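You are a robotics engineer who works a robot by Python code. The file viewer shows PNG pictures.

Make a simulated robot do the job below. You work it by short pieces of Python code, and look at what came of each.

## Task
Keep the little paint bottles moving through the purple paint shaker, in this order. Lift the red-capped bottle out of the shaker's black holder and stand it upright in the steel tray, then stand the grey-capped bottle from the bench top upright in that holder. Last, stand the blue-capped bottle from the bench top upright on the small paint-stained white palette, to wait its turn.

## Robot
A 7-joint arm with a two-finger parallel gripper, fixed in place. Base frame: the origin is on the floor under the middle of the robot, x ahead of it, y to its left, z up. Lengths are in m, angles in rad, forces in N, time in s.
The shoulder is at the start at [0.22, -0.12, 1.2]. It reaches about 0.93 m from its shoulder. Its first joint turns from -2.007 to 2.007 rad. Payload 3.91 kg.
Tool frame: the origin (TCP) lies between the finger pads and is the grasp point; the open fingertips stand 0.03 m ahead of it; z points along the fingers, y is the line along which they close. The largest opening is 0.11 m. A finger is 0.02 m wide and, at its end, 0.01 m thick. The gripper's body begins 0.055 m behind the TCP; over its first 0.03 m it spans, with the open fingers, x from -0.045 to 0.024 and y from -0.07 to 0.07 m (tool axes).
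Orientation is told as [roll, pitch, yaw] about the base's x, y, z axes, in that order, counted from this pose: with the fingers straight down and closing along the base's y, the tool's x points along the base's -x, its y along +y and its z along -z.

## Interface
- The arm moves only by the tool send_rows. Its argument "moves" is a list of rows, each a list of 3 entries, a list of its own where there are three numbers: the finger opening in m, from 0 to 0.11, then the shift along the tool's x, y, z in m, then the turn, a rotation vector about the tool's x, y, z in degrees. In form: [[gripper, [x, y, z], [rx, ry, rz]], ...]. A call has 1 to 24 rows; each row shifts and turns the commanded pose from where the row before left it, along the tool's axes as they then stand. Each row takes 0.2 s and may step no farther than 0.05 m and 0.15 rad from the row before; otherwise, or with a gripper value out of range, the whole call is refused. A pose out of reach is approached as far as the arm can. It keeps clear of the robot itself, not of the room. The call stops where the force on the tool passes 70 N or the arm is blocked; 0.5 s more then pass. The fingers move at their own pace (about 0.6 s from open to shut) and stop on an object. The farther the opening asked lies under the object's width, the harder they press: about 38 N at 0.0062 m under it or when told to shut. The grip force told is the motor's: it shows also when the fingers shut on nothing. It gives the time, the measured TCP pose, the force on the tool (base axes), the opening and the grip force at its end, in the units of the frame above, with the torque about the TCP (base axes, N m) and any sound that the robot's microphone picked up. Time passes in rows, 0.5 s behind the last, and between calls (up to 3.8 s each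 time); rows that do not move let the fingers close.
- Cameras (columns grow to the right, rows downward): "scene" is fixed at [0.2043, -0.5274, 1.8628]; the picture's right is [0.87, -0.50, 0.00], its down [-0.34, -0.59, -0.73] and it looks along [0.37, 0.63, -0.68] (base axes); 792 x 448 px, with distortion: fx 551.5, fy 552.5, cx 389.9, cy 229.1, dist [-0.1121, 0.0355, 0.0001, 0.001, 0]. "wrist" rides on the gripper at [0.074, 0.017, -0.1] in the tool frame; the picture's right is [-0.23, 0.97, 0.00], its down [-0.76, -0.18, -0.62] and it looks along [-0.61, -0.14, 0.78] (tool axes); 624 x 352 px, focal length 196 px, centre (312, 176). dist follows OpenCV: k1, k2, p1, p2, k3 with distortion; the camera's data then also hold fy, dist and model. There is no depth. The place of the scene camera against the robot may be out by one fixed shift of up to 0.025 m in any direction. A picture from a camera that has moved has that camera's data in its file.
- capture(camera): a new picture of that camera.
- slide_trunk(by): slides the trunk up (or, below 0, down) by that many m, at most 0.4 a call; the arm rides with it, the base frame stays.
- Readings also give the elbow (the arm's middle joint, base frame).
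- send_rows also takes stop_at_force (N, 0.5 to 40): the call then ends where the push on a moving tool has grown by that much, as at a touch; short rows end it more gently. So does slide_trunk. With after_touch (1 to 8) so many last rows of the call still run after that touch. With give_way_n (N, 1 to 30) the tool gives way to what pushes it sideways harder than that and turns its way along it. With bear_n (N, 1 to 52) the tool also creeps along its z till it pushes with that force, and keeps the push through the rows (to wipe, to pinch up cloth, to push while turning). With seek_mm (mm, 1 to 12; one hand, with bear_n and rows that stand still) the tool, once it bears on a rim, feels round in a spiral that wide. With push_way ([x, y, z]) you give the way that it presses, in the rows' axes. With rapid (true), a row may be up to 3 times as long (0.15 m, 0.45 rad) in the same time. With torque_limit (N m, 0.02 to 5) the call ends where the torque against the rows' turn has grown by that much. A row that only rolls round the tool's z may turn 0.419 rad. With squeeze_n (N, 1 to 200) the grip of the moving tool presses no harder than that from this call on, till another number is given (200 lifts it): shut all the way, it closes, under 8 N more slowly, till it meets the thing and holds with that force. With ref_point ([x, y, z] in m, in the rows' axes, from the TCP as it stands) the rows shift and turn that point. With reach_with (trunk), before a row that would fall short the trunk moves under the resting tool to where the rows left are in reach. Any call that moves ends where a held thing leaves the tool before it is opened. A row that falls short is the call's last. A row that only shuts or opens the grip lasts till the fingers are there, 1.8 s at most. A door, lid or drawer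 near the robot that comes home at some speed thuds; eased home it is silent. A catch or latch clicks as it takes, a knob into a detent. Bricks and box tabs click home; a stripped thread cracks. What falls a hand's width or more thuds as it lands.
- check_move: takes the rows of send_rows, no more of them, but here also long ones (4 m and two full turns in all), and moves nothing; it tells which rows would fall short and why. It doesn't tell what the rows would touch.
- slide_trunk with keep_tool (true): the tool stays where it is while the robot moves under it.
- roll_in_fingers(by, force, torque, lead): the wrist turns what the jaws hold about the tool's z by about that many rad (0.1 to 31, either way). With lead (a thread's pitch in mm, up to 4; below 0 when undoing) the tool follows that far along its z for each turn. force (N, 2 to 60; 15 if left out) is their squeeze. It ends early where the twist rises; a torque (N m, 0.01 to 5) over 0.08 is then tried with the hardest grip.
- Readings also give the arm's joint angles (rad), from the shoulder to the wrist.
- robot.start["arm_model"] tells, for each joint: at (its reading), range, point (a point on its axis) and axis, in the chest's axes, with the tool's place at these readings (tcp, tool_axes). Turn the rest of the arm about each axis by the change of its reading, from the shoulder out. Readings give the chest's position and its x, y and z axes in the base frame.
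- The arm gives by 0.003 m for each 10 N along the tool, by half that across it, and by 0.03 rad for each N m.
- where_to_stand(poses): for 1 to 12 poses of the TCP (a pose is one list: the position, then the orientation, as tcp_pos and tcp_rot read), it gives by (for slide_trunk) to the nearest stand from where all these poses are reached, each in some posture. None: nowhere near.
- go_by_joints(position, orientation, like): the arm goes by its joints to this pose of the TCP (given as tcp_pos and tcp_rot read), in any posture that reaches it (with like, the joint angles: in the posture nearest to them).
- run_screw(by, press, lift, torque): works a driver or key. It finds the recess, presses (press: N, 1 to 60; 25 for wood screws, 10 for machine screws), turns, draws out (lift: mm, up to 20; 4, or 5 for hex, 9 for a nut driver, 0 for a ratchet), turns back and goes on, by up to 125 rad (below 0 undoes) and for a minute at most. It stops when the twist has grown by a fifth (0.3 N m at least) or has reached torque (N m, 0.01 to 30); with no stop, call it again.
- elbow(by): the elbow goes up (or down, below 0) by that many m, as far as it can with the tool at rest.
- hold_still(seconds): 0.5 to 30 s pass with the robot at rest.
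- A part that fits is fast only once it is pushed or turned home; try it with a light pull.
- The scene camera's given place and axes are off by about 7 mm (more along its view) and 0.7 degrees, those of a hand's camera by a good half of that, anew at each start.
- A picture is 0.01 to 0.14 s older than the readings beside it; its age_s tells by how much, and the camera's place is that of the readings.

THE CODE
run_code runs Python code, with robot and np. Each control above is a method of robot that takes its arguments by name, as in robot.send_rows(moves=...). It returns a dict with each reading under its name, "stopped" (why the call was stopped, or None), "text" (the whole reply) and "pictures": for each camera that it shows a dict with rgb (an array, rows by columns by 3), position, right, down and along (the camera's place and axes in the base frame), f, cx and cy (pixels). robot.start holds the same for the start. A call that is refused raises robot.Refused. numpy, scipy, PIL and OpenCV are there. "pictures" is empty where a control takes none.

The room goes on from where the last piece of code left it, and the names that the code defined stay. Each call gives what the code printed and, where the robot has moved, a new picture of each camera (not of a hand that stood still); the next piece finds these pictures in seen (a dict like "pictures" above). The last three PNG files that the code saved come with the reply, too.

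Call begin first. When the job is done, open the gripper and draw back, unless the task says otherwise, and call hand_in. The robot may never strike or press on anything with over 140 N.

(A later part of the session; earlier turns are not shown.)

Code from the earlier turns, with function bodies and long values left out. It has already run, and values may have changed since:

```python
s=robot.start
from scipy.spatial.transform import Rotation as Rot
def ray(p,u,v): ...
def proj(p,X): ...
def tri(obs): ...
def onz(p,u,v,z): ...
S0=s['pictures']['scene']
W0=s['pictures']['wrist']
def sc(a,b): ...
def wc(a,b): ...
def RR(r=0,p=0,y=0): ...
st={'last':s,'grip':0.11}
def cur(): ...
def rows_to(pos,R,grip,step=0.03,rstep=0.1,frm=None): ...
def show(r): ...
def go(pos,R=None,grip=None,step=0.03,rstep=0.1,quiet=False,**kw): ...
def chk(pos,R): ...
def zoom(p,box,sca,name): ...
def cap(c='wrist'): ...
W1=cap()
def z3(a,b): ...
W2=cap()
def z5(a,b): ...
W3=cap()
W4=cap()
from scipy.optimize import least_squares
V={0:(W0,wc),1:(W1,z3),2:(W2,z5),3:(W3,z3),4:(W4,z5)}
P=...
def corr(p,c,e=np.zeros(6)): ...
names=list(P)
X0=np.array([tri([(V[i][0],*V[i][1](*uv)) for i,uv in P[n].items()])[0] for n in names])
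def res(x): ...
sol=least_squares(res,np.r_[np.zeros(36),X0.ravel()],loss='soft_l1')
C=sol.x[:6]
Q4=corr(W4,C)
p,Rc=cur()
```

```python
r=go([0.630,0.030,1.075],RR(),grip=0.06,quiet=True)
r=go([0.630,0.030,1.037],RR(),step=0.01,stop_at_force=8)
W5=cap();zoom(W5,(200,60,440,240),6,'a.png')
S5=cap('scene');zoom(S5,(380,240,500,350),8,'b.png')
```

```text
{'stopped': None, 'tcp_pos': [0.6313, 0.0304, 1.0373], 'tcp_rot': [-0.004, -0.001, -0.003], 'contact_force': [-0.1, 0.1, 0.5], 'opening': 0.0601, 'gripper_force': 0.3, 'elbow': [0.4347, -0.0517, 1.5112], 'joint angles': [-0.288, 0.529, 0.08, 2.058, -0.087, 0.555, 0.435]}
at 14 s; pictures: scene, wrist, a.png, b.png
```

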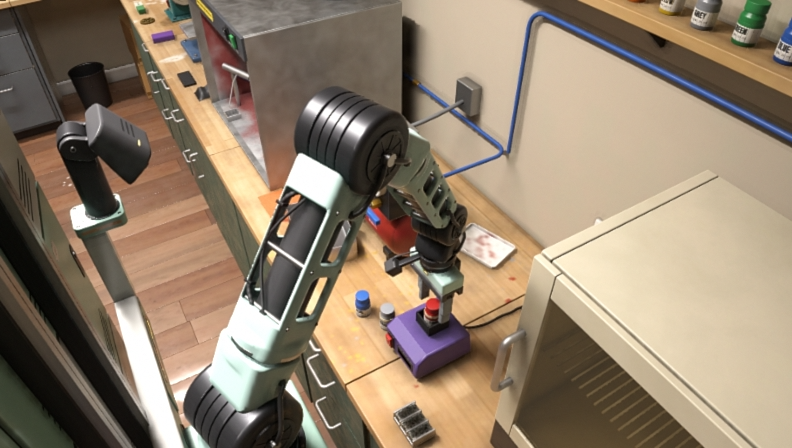

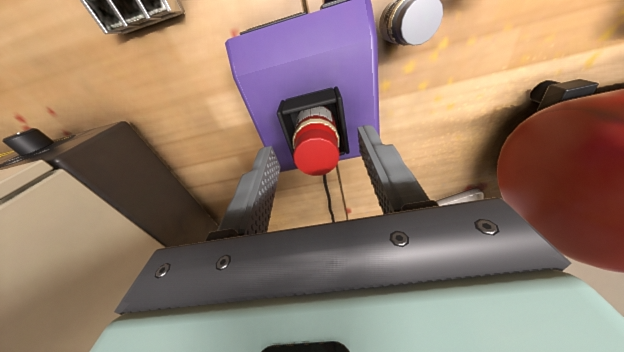

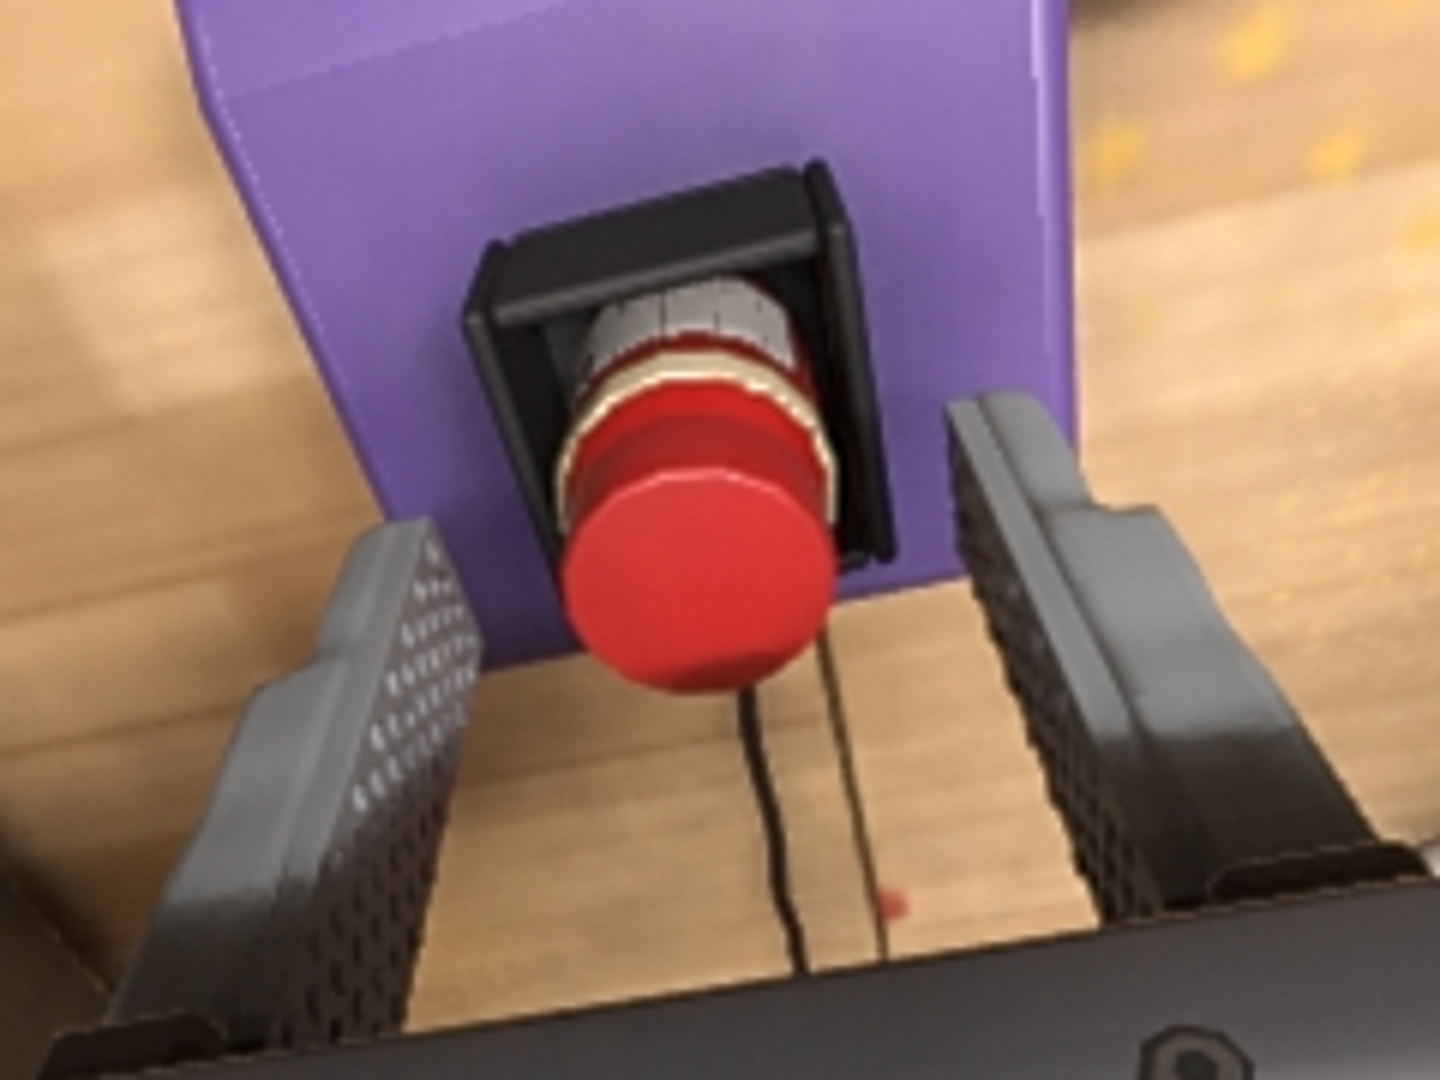

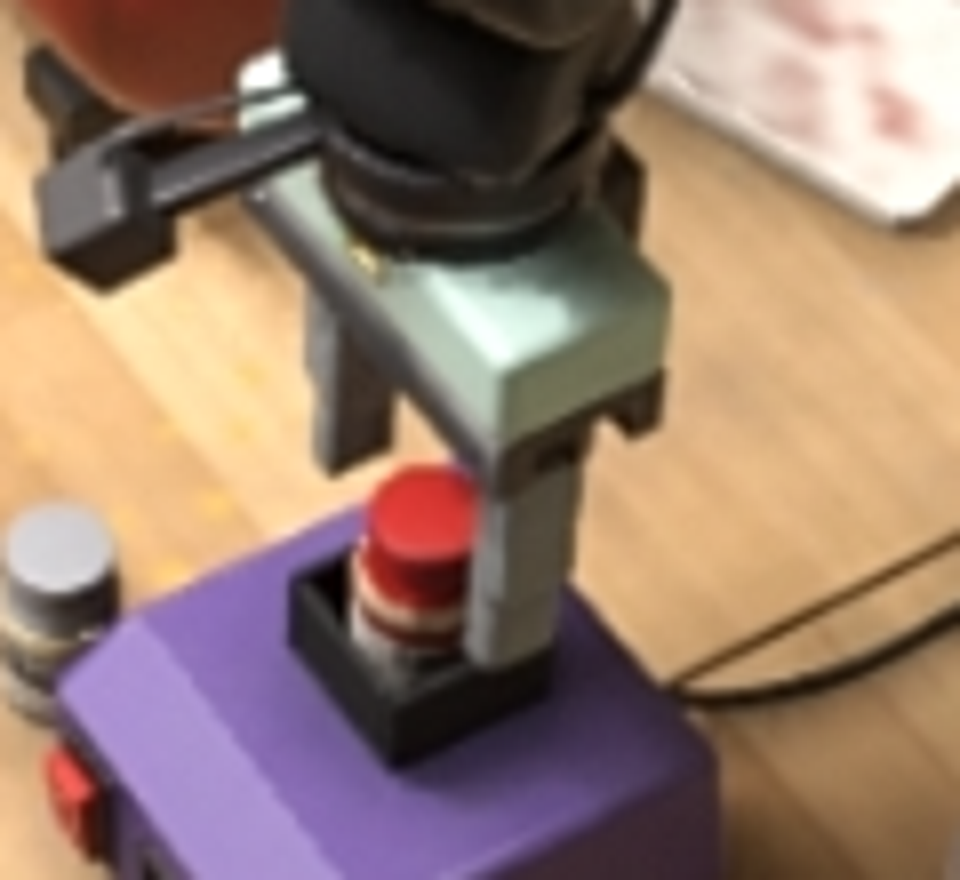

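```python
def z6(a,b):return (200+a/6-5/12,60+b/6-5/12)
V[5]=(W5,z6)
P['red'][5]=(699,581);P['h--'][5]=(465,320);P['h++'][5]=(897,555);P['yel'][5]=(1120,155);P['spotS'][5]=(892,905)
# nominal camera in tool frame
A0=np.array([W0['right'],W0['down'],W0['along']]).T
camT=dict(position=np.array([0.074,0.0162,-0.0992]),f=195.5,cx=312.,cy=176.)
At=np.mean([RR(*rot).T@np.array([w['right'],w['down'],w['along']]).T for w,rot in[(W0,s['tcp_rot']),(W5,st['last']['tcp_rot'])]],0)
u,_,vt=np.linalg.svd(At);At=u@vt;print(At.round(3))
camT['right'],camT['down'],camT['along']=At.T
F=[(-1,-1,.11,z5(499,862)),(1,-1,.11,z5(445,768)),(-1,1,.11,z5(1229,720)),(1,1,.11,z5(1230,595)),(-1,-1,.06,z6(481,640)),(1,-1,.06,z6(431,518)),(-1,1,.06,z6(958,555)),(1,1,.06,z6(947,405))]
def fit():
    names=list(P);nv=len(V)
    X0=np.array([tri([(V[i][0],*V[i][1](*uv)) for i,uv in P[n].items()])[0] for n in names])
    def res(x):
        c=x[:6];g=x[6:9];E=x[9:9+6*nv].reshape(nv,6);X=x[9+6*nv:].reshape(-1,3);o=[c[:3]/.004,c[3:]/.007,g/.002,(E[:,:3]/.0007).ravel(),(E[:,3:]/.002).ravel()]
        Q={i:corr(V[i][0],c,E[i]) for i in V}
        for n,Xn in zip(names,X):
            for i,uv in P[n].items(): o.append((proj(Q[i],Xn)-V[i][1](*uv))/.6)
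        q=corr(camT,c)
        for sx,sy,w,uv in F:o.append((proj(q,[sx*(.01+g[0]),sy*(w/2+g[1]),.03+g[2]])-uv)/.7)
        return np.concatenate(o)
    sol=least_squares(res,np.r_[np.zeros(9+6*nv),X0.ravel()],loss='soft_l1')
    print(sol.x[:9].round(4),sol.cost,res(sol.x)[-16:].round(1))
    D=dict(zip(names,sol.x[9+6*nv:].reshape(-1,3)))
    for n in D:print(n,D[n].round(4))
    return sol.x[:6],D
C,D=fit()
```

```text
[[-0.227 -0.761 -0.608]
 [ 0.974 -0.177 -0.142]
 [ 0.    -0.624  0.781]]
[-0.0016 -0.0013  0.0064 -0.0026 -0.0006  0.0044 -0.0006  0.0006 -0.0009] 15.657848581055186 [ 0.5  0.6  0.4 -0.6 -0.5  0.1  0.3  0.5 -0.1  0.4 -0.6 -0.1  0.4 -2.
 -0.2  0.2]
red [0.6309 0.0299 1.0184]
grey [0.5804 0.1259 0.9372]
blue [0.5501 0.1851 0.9387]
spotA [ 0.5516 -0.0355  0.8834]
spotS [0.8545 0.0445 0.8792]
spotB [0.9085 0.0925 0.8781]
yel [0.6408 0.1154 0.8793]
h-- [0.6075 0.0054 0.9837]
h++ [0.6545 0.054  0.9856]
seam [0.4332 0.0397 0.8792]
pal [0.8896 0.1379 0.8845]
at 14 s; pictures: none, as the robot has not moved
```

```python
r=go([0.6303,0.030,1.034],RR(),step=0.01,stop_at_force=8)
def grip(w,n=2,**kw):
    st['grip']=w
    r=robot.send_rows(moves=[[w,[0,0,0],[0,0,0]]]*n,**kw);st['last']=r;show(r);return r
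r=grip(0.0,4,squeeze_n=18)
W6=cap();zoom(W6,(200,60,440,240),6,'a.png')
S6=cap('scene');zoom(S6,(380,240,500,350),8,'b.png')
```

```text
{'stopped': None, 'tcp_pos': [0.6292, 0.0298, 1.0347], 'tcp_rot': [-0.005, -0.002, 0.005], 'contact_force': [0.1, 0.7, -0.5], 'opening': 0.0601, 'gripper_force': 0.0, 'elbow': [0.4369, -0.0548, 1.5092], 'joint angles': [-0.288, 0.534, 0.082, 2.063, -0.089, 0.548, 0.429]}
{'stopped': None, 'tcp_pos': [0.6293, 0.0298, 1.0346], 'tcp_rot': [0.002, -0.002, 0.002], 'contact_force': [0.3, -0.8, 0.5], 'opening': 0.0314, 'gripper_force': 18.4, 'elbow': [0.4367, -0.0559, 1.5092], 'joint angles': [-0.281, 0.534, 0.087, 2.063, -0.084, 0.546, 0.424]}
at 17 s; pictures: scene, wrist, a.png, b.png
```

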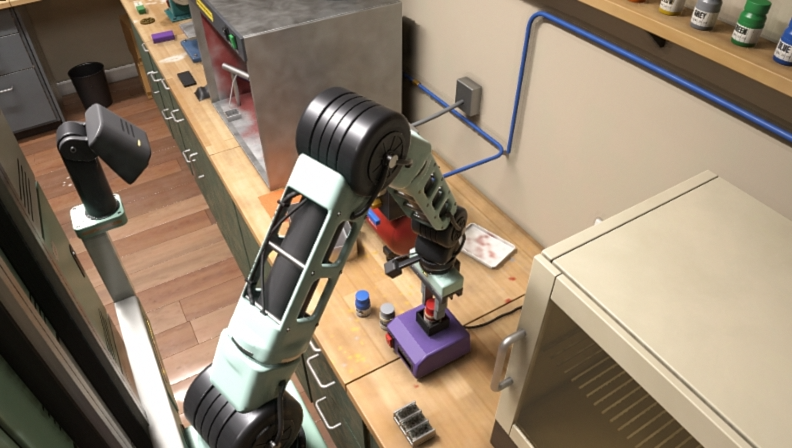

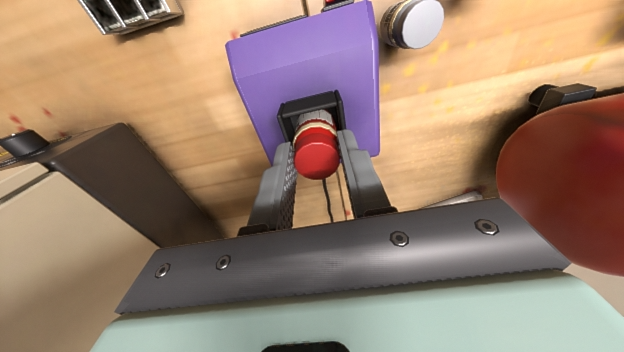

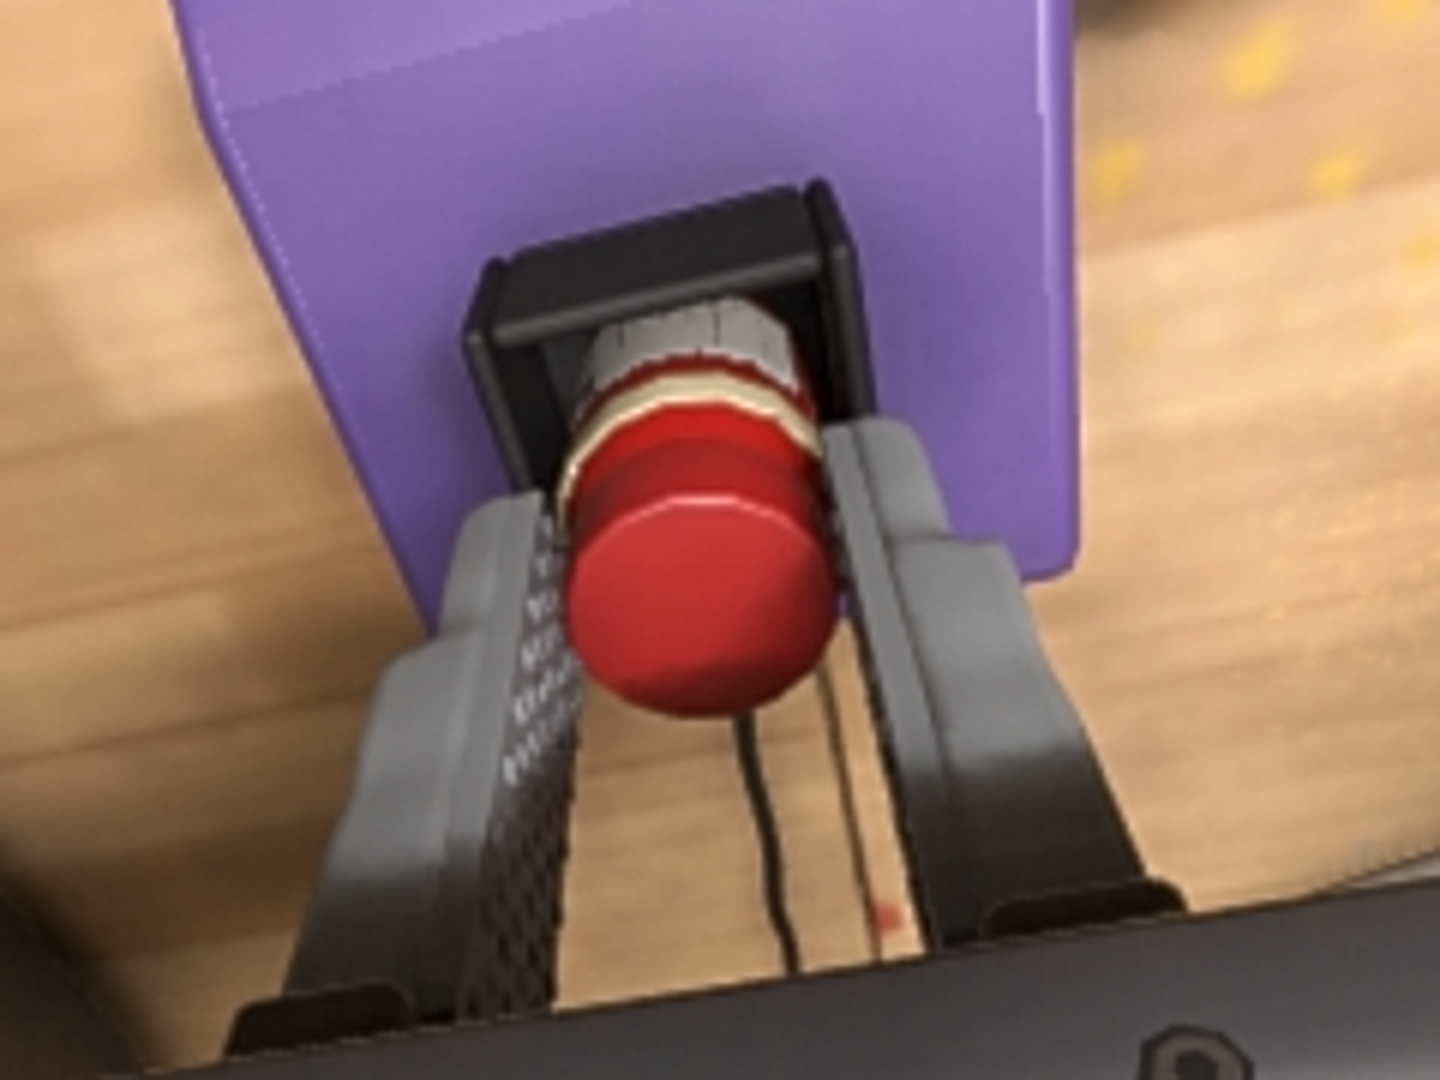

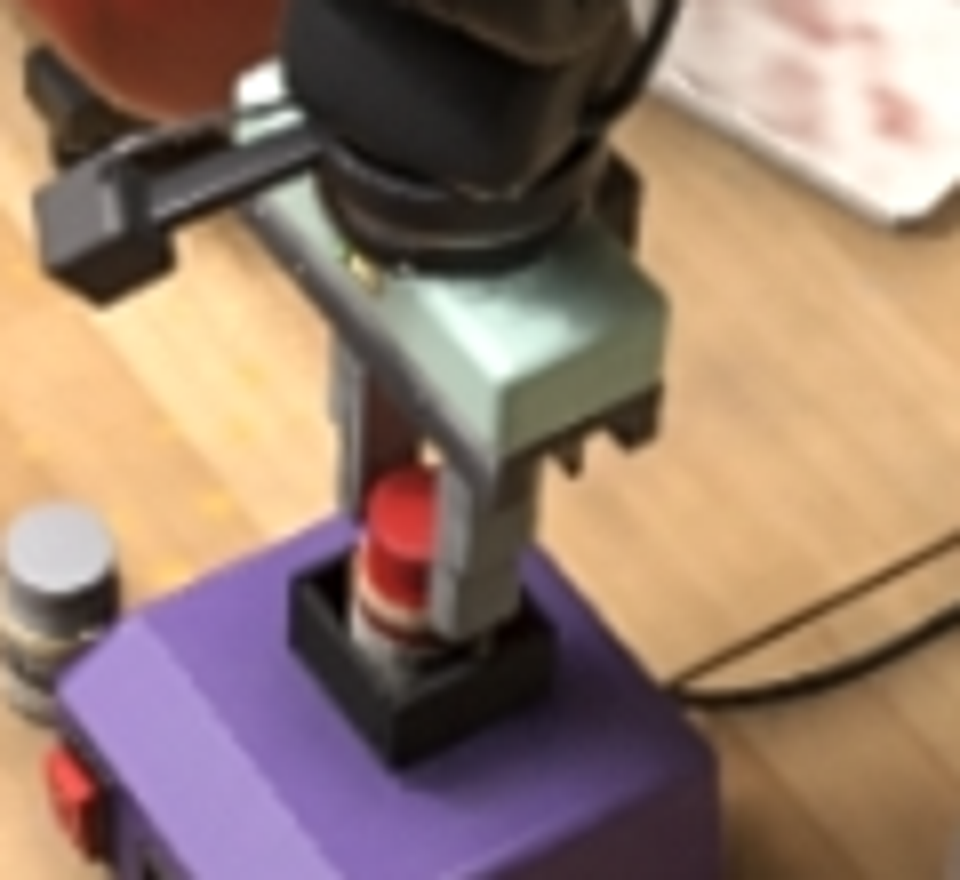

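```python
r=go([0.6295,0.030,1.075],RR(),step=0.01,stop_at_force=8)
if not r['stopped']: r=go([0.6295,0.030,1.12],RR(),step=0.015)
W7=cap();zoom(W7,(200,20,440,200),6,'a.png')
S7=cap('scene');zoom(S7,(380,220,500,350),8,'b.png')
```

```text
{'stopped': None, 'tcp_pos': [0.6302, 0.0311, 1.0752], 'tcp_rot': [0.002, -0.004, 0.002], 'contact_force': [-0.5, -0.2, -0.8], 'opening': 0.0314, 'gripper_force': 18.3, 'elbow': [0.4124, -0.0624, 1.5263], 'joint angles': [-0.272, 0.452, 0.098, 2.039, -0.068, 0.651, 0.412]}
{'stopped': None, 'tcp_pos': [0.6283, 0.029, 1.121], 'tcp_rot': [-0.005, 0.004, 0.007], 'contact_force': [0.2, 0.6, -1.0], 'opening': 0.0314, 'gripper_force': 18.1, 'elbow': [0.3876, -0.0753, 1.5412], 'joint angles': [-0.267, 0.367, 0.105, 2.005, -0.058, 0.777, 0.401]}
at 20 s; pictures: scene, wrist, a.png, b.png
```

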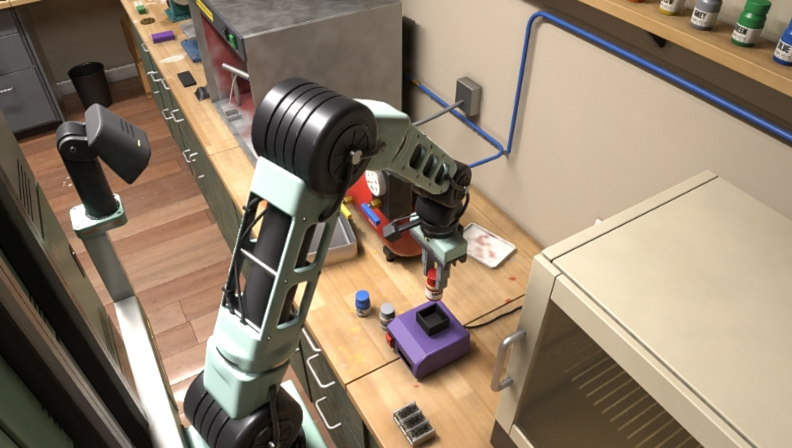

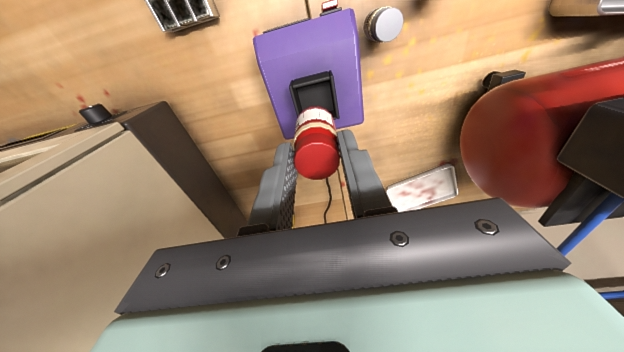

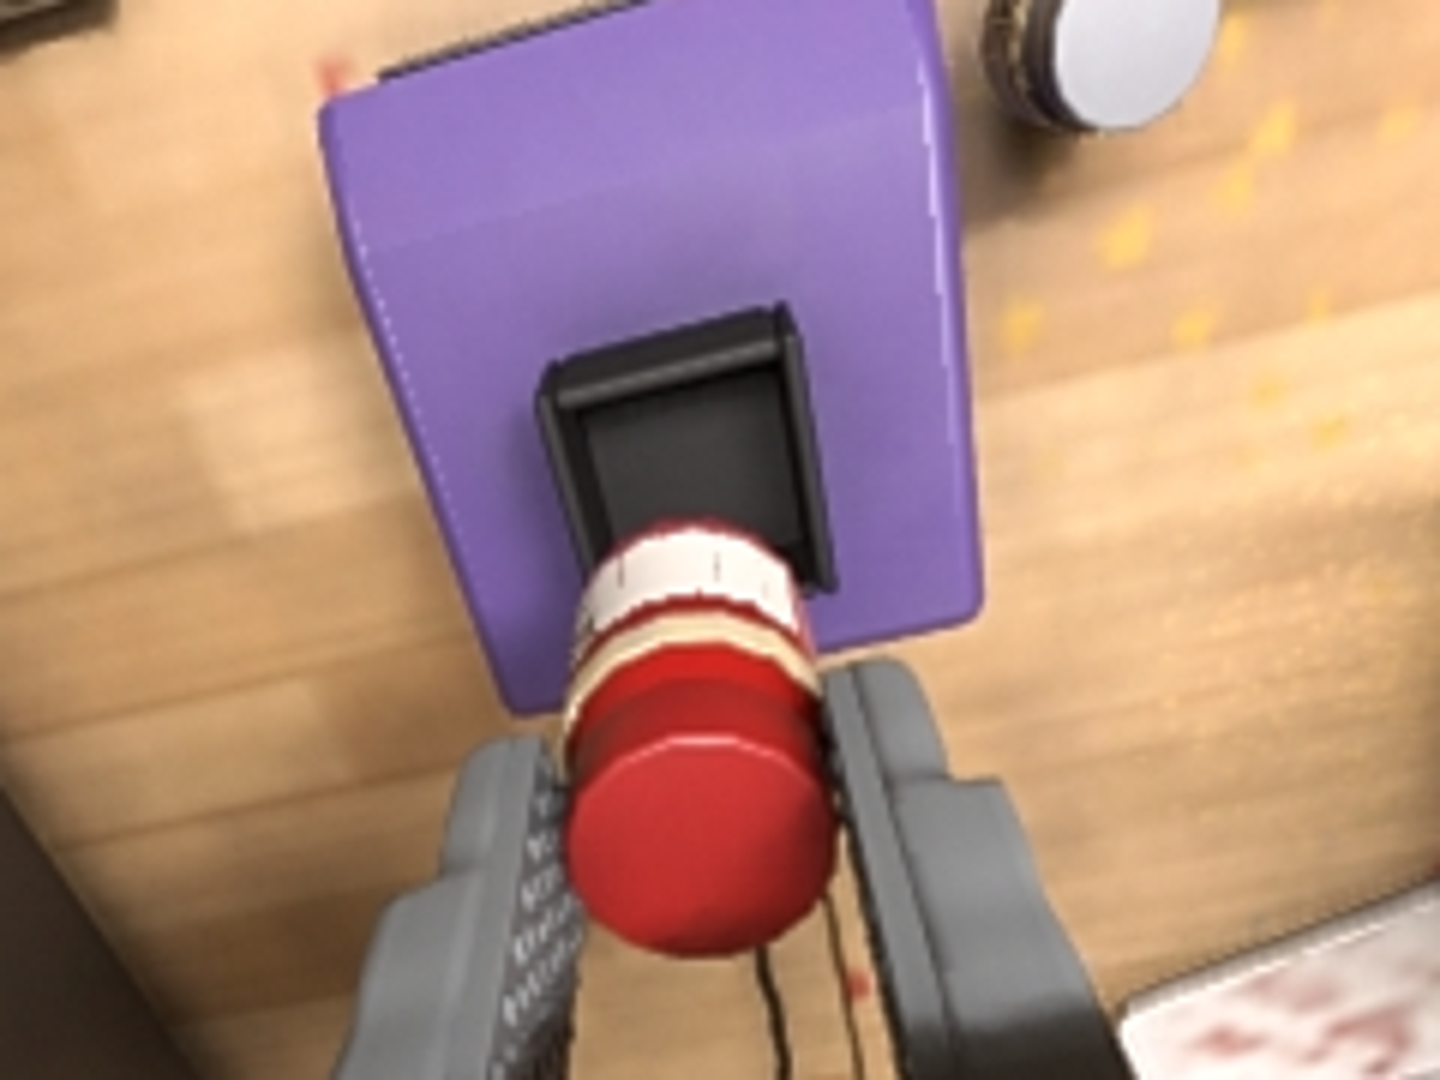

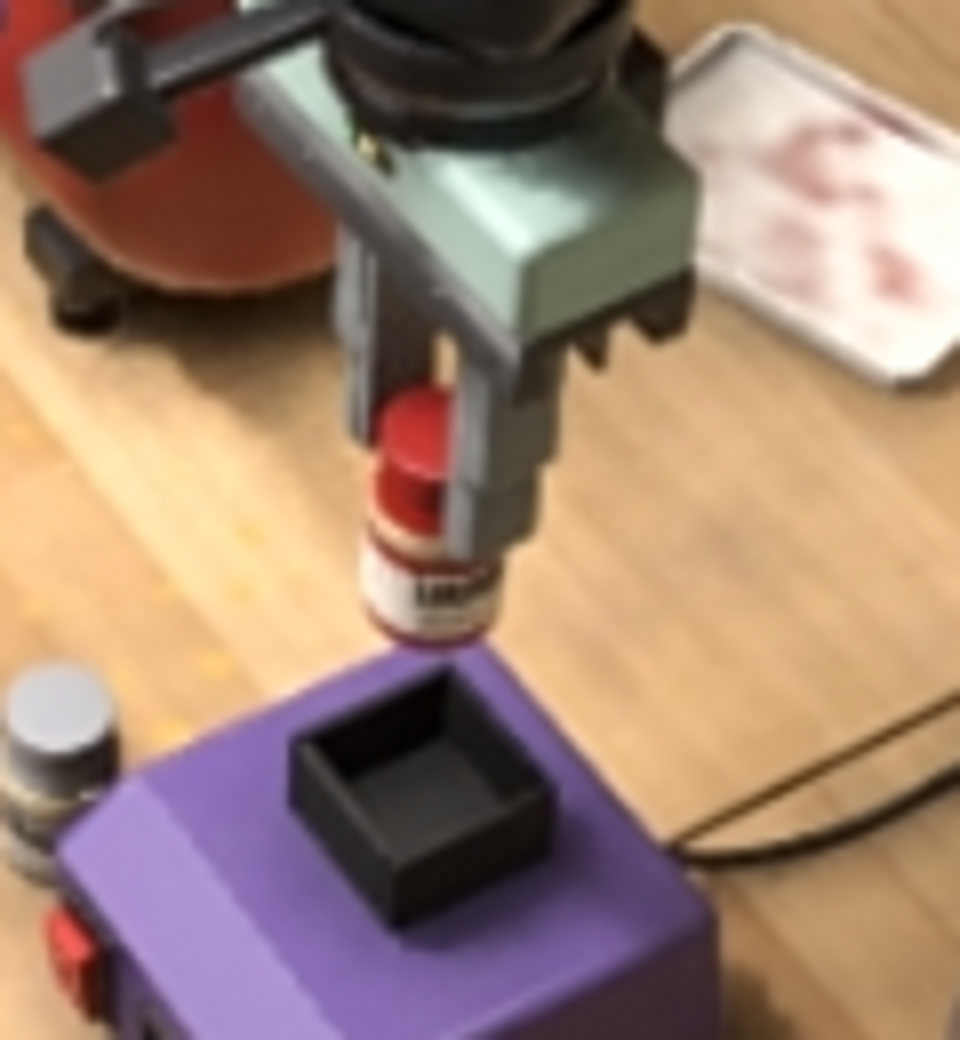

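```python
chk([0.52,0.44,1.10],RR())
r=go([0.51,0.18,1.12],RR(),step=0.025,quiet=True)
r=go([0.51,0.44,1.10],RR(),step=0.025)
W8=cap();zoom(W8,(0,0,624,352),3,'a.png')
```

```text
every row is in reach
{'stopped': None, 'tcp_pos': [0.5123, 0.44, 1.0995], 'tcp_rot': [0.0, 0.0, -0.004], 'contact_force': [-0.2, 1.0, -1.8], 'opening': 0.0314, 'gripper_force': 17.6, 'elbow': [0.3848, 0.1451, 1.4194], 'joint angles': [-0.998, 0.859, 0.173, 1.183, -0.147, 1.112, 1.183]}
at 25 s; pictures: scene, wrist, a.png
```

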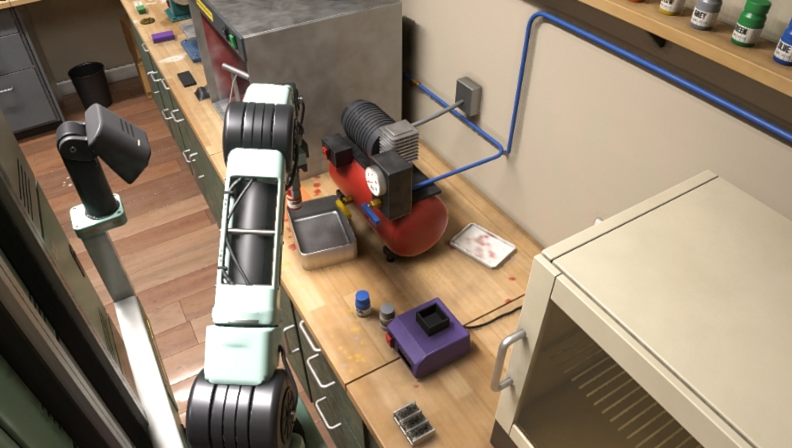

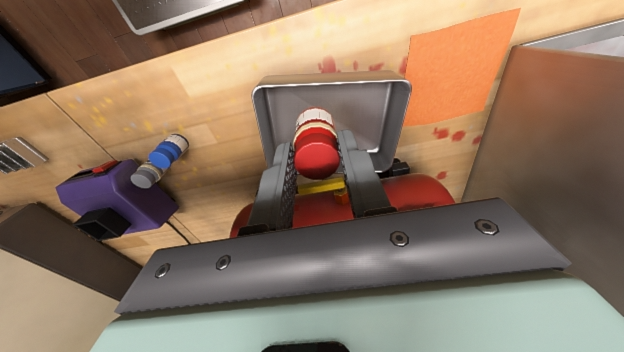

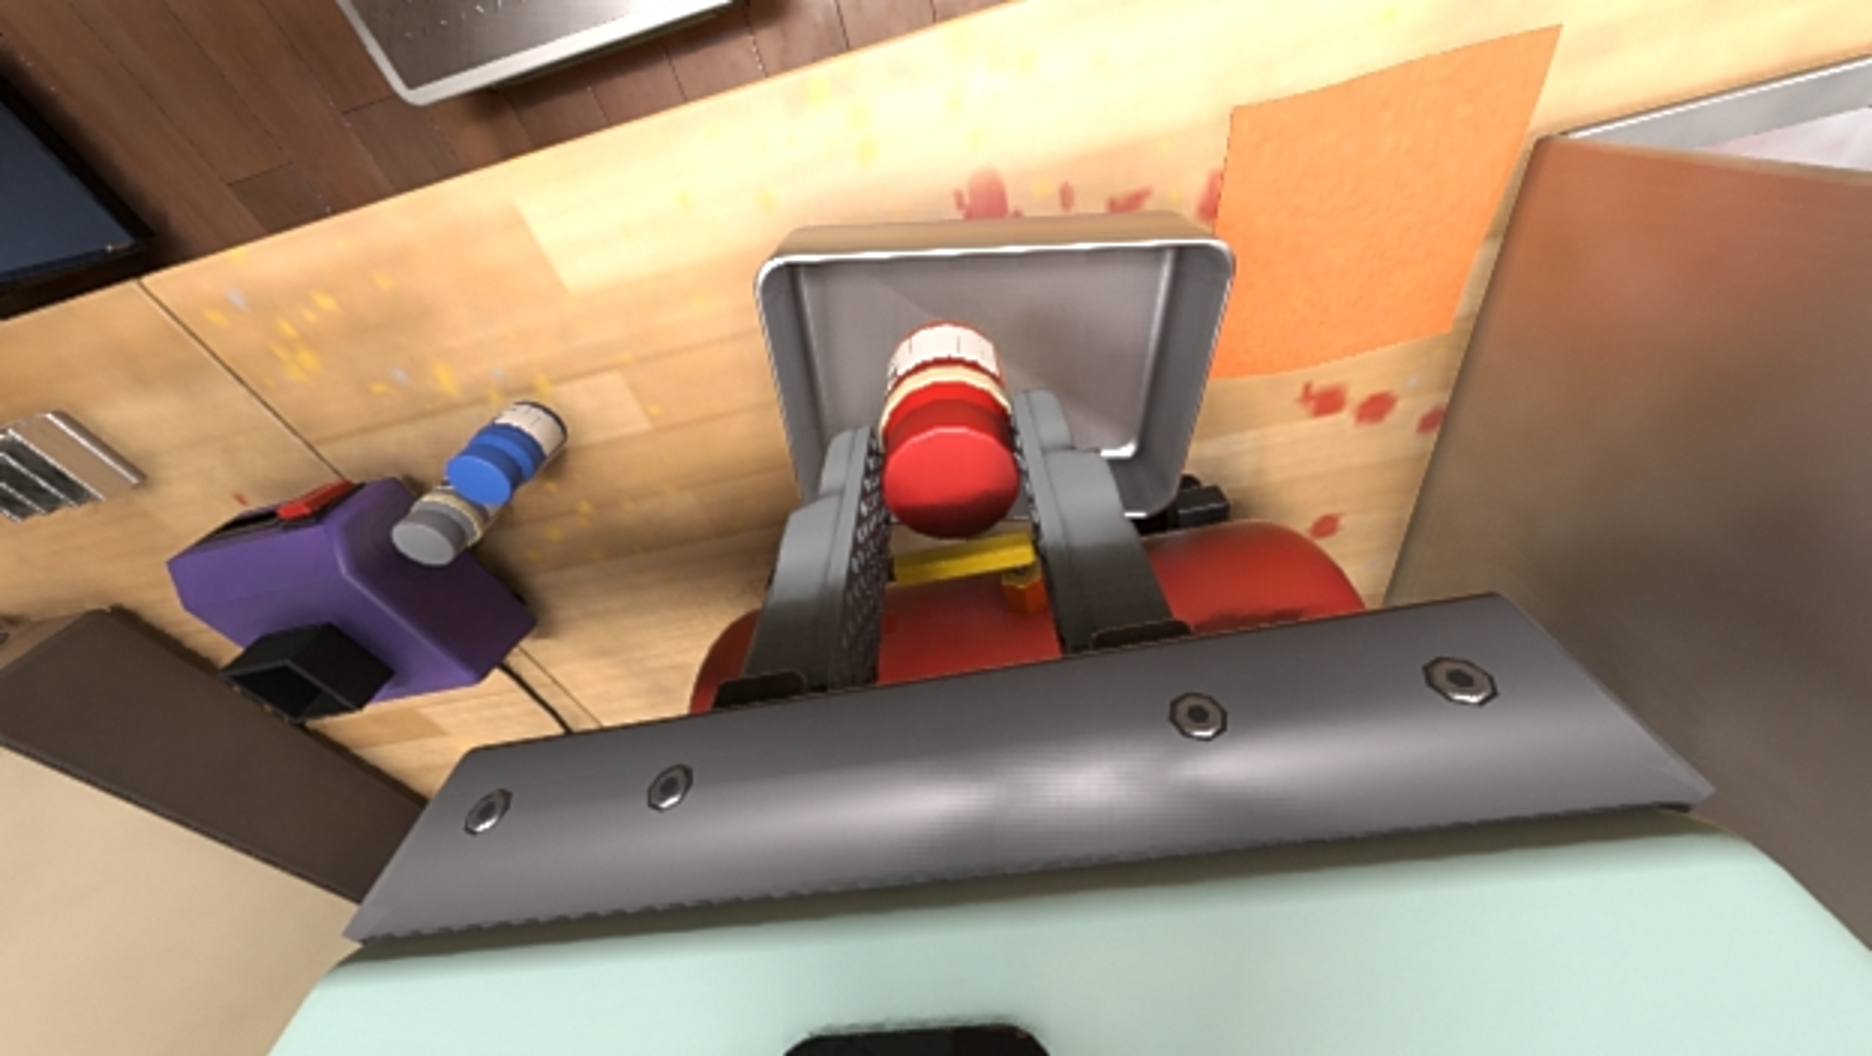

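```python
Q8=corr(W8,C);Q1=corr(W1,C);Q0=corr(W0,C)
print('rim corner',tri([(Q8,*z3(1160,512)),(Q1,*z3(1800,262))]),tri([(Q8,*z3(763,265)),(Q0,*wc(892,356))]))
print('floor corner',tri([(Q8,*z3(1132,452)),(Q1,*z3(1693,235))]))
for uv in[(763,265),(1225,247),(1165,512)]:print(onz(Q8,*z3(*uv),0.932))
for uv in[(1420,283),(1420,245)]:print(onz(Q1,*z3(*uv),0.932),onz(Q1,*z3(*uv),0.882))
print('yellow',tri([(Q8,*z3(1030,548)),(Q1,*z3(1755,265))]))
print('blue',tri([(Q8,*z3(480,478)),(Q1,*z3(1076,215))]),'grey',tri([(Q8,*z3(422,542)),(Q1,*z3(964,308))]))
print('gauge',tri([(Q1,*z3(1672,630)),(S0,*sc(490,125))]))
print('switch box',[onz(S0,*sc(325,25),z) for z in(1.0,1.05,1.1)])
chk([0.545,0.445,0.95],RR())
```

```text
rim corner (array([0.6535, 0.5286, 0.9414]), [0.0014, 0.0014]) (array([0.4901, 0.3706, 0.934 ]), [0.0006, 0.0006])
floor corner (array([0.651 , 0.5286, 0.8873]), [0.0007, 0.0007])
[0.49   0.3704 0.932 ]
[0.5286 0.5585 0.932 ]
[0.6638 0.5345 0.932 ]
[0.6239 0.3554 0.932 ] [0.6468 0.3909 0.882 ]
[0.6043 0.3506 0.932 ] [0.6241 0.3852 0.882 ]
yellow (array([0.6268, 0.4571, 0.9822]), [0.0009, 0.0009])
blue (array([0.5508, 0.1856, 0.9377]), [0.0004, 0.0004]) grey (array([0.5795, 0.1257, 0.9399]), [0.0, 0.0])
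gauge (array([0.6314, 0.288 , 1.1463]), [0.0002, 0.0002])
switch box [array([0.6747, 0.6065, 1.    ]), array([0.6474, 0.5408, 1.05  ]), array([0.6202, 0.4751, 1.1   ])]
every row is in reach
at 25 s; pictures: scene, wrist
```

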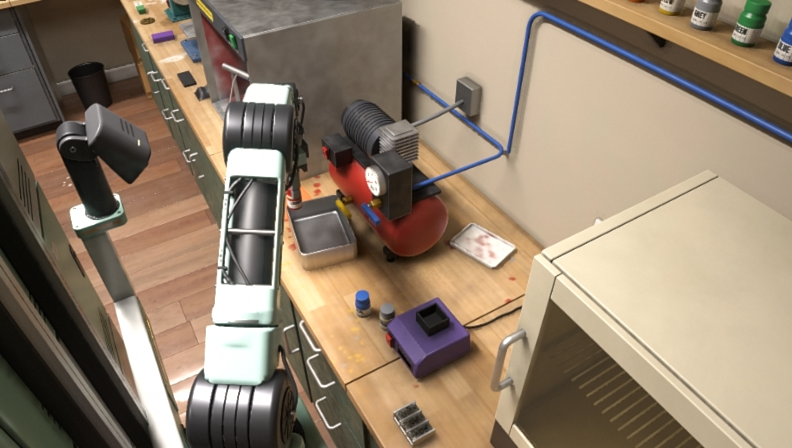

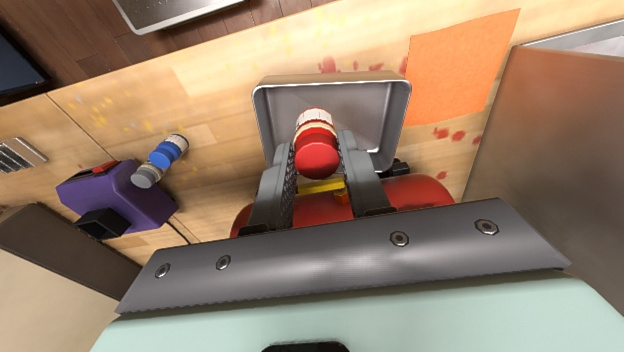

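```python
r=go([0.547,0.45,1.07],RR(),step=0.015,quiet=True)
r=go([0.547,0.45,0.98],RR(),step=0.01,stop_at_force=6)
W9=cap();zoom(W9,(100,0,524,240),4,'a.png')
S9=cap('scene');zoom(S9,(250,130,420,290),6,'b.png')
```

```text
{'stopped': None, 'tcp_pos': [0.5468, 0.4502, 0.9791], 'tcp_rot': [0.008, -0.001, -0.004], 'contact_force': [-0.1, -0.5, -0.1], 'opening': 0.0314, 'gripper_force': 18.4, 'elbow': [0.4145, 0.1781, 1.3469], 'joint angles': [-0.979, 1.084, 0.148, 1.098, -0.159, 0.963, 1.143]}
at 30 s; pictures: scene, wrist, a.png, b.png
```

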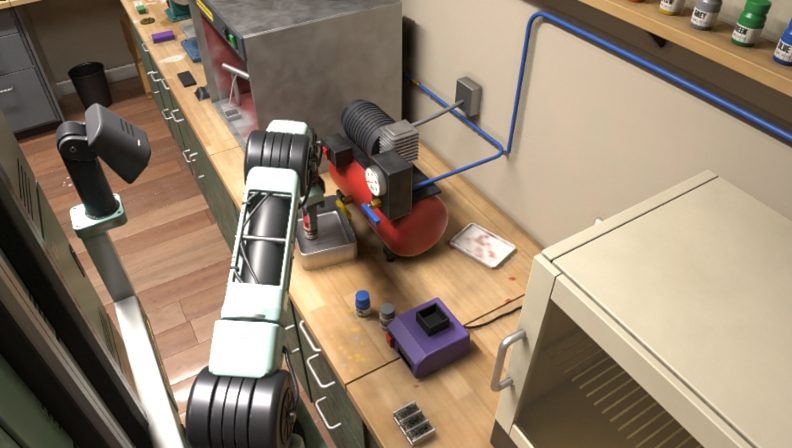

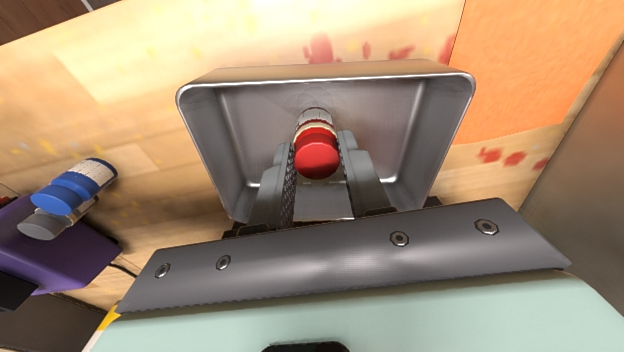

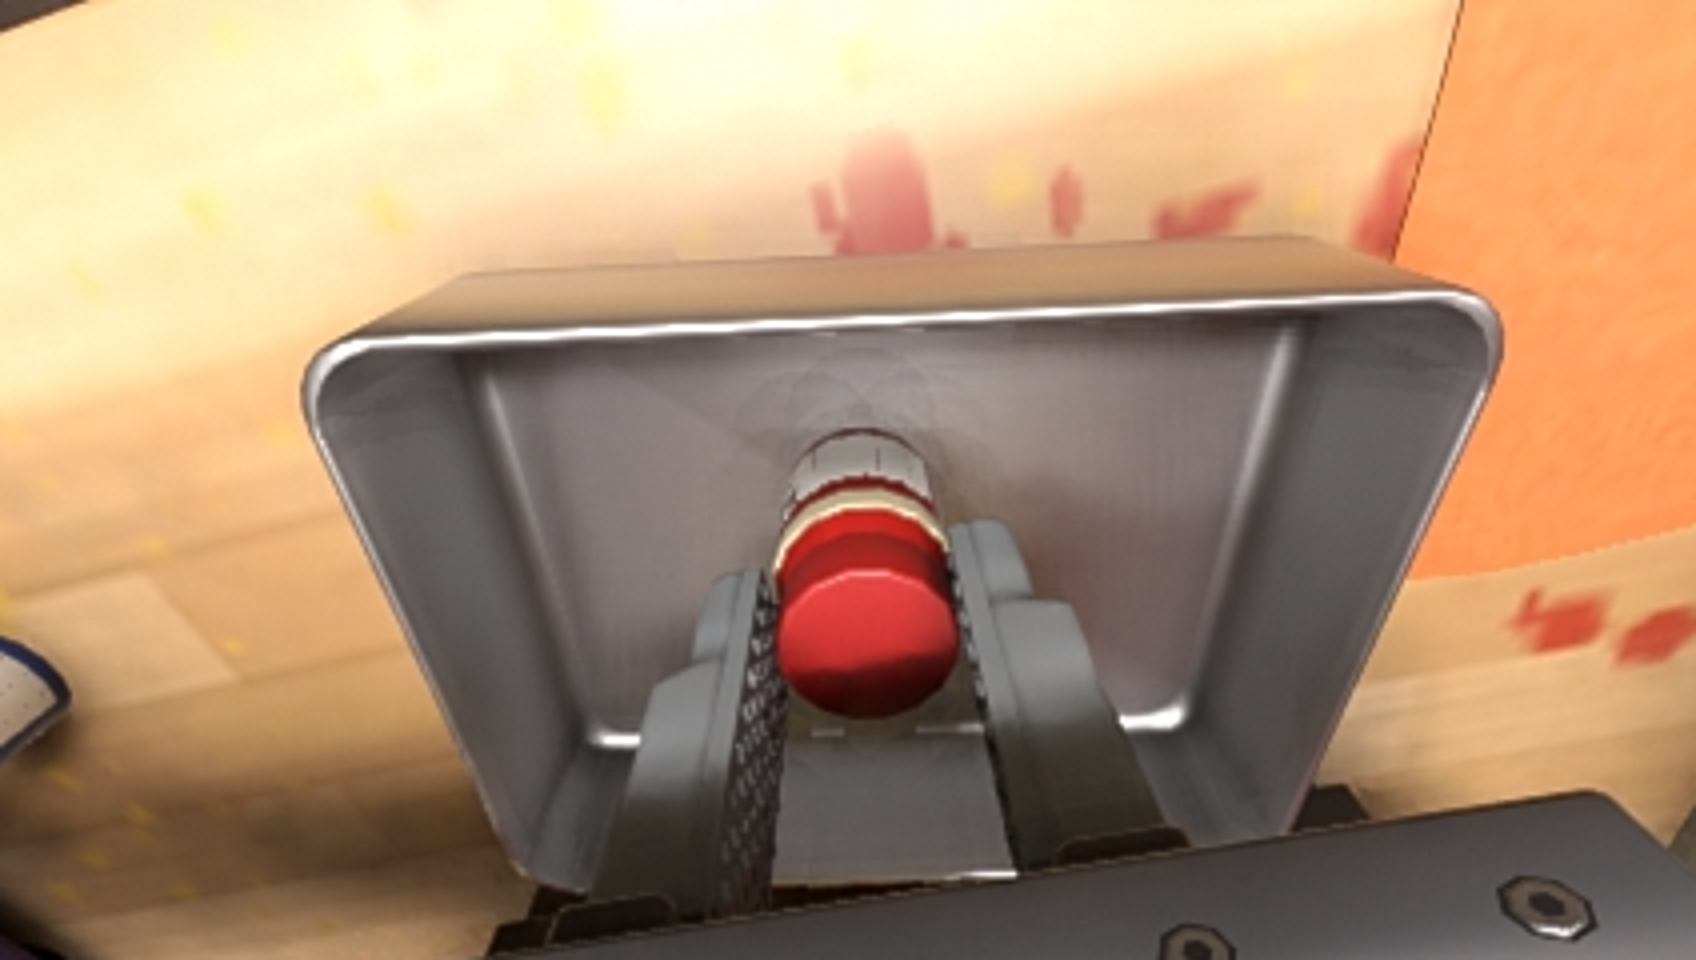

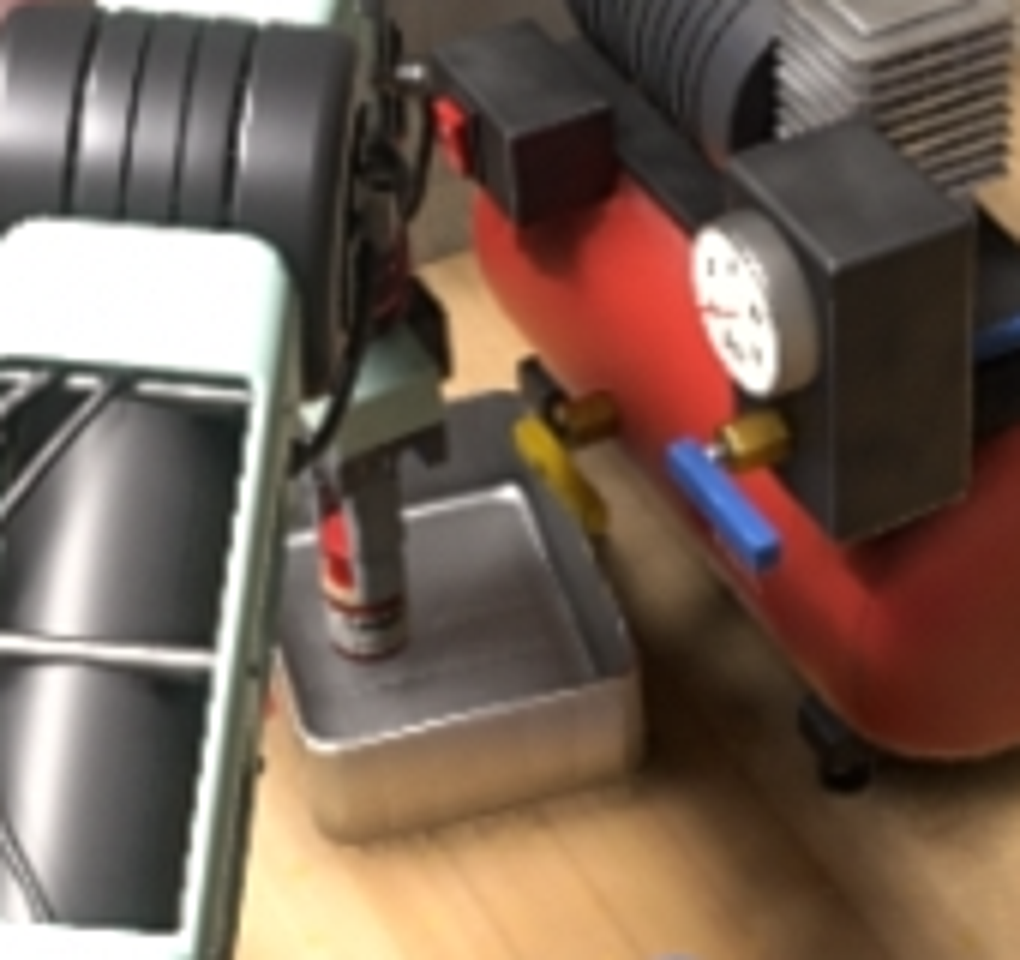

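```python
r=go([0.549,0.45,0.945],RR(),step=0.0015,stop_at_force=3.5)
print(r['text'])
```

```text
{'stopped': "stopped in row 18: the force on the tool changed by as much as was asked; the commanded pose now lies on the row's line, as far along as the tool got", 'tcp_pos': [0.5478, 0.4485, 0.9567], 'tcp_rot': [-0.004, -0.004, -0.006], 'contact_force': [0.5, 0.7, -0.1], 'opening': 0.0314, 'gripper_force': 18.0, 'elbow': [0.416, 0.1824, 1.3287], 'joint angles': [-0.983, 1.129, 0.138, 1.073, -0.162, 0.951, 1.143]}
t: 34.4
tcp_pos: [0.5478, 0.4485, 0.9567]
tcp_rot: [-0.004, -0.004, -0.006]
contact_force: [0.5, 0.7, -0.1]
ft_torque: [0.0, 0.05, -0.03]
opening: 0.0314
gripper_force: 18.0
joint angles: [-0.983, 1.129, 0.138, 1.073, -0.162, 0.951, 1.143]
elbow: [0.416, 0.1824, 1.3287]
joints allow a turn about the tool's z of: [2.269, -4.538]
trunk travel left (down, up): [-0.775, 0.215]
chest position: [0.2218, -0.0009, 1.1994]
chest axes: [[1.0, 0.0, -0.0009], [0.0, 1.0, -0.0004], [0.0009, 0.0004, 1.0]]
stopped in row 18: the force on the tool changed by as much as was asked; the commanded pose now lies on the row's line, as far along as the tool got
at 34 s; pictures: scene, wrist
```

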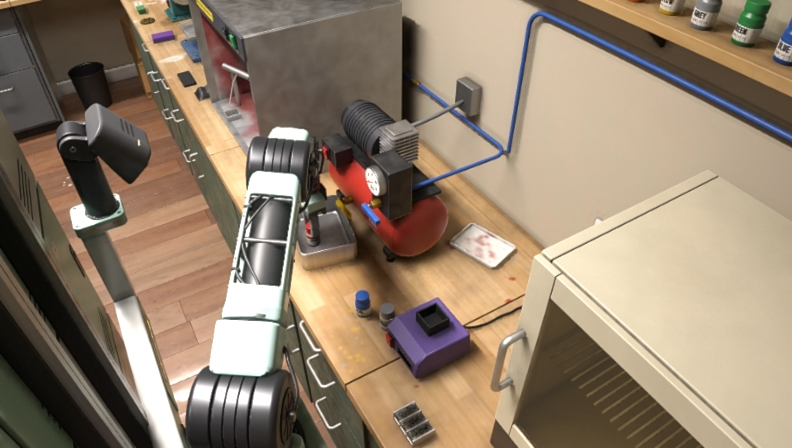

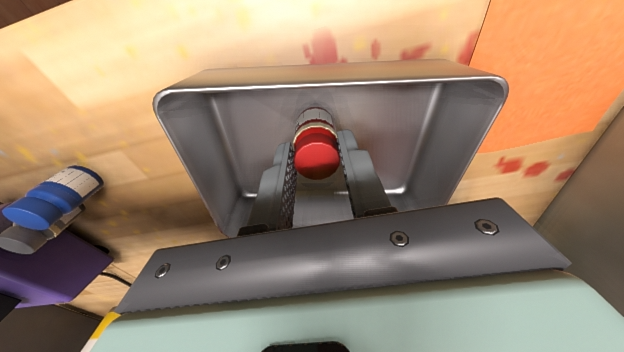

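```python
r=grip(0.038,2);r=grip(0.06,2)
p,_=cur()
r=go([p[0],p[1],1.0],RR(),step=0.01,quiet=True)
r=go([0.53,0.44,1.07],RR(),step=0.02)
W10=cap();zoom(W10,(100,0,524,240),4,'a.png')
```

```text
{'stopped': None, 'tcp_pos': [0.5494, 0.4476, 0.9562], 'tcp_rot': [-0.009, -0.002, 0.004], 'contact_force': [-0.3, -0.1, 0.0], 'opening': 0.0382, 'gripper_force': 0.1, 'elbow': [0.4165, 0.1839, 1.3257], 'joint angles': [-0.981, 1.129, 0.141, 1.073, -0.162, 0.953, 1.133]}
{'stopped': None, 'tcp_pos': [0.5489, 0.4476, 0.9564], 'tcp_rot': [-0.009, 0.0, 0.004], 'contact_force': [0.2, -1.3, 0.5], 'opening': 0.0604, 'gripper_force': 0.0, 'elbow': [0.4165, 0.1839, 1.3257], 'joint angles': [-0.981, 1.129, 0.141, 1.075, -0.162, 0.953, 1.134]}
{'stopped': None, 'tcp_pos': [0.5298, 0.439, 1.0689], 'tcp_rot': [0.004, 0.004, 0.005], 'contact_force': [-0.1, -0.2, 0.7], 'opening': 0.0604, 'gripper_force': 0.1, 'elbow': [0.3957, 0.1525, 1.4033], 'joint angles': [-0.981, 0.911, 0.155, 1.173, -0.134, 1.063, 1.14]}
at 40 s; pictures: scene, wrist, a.png
```

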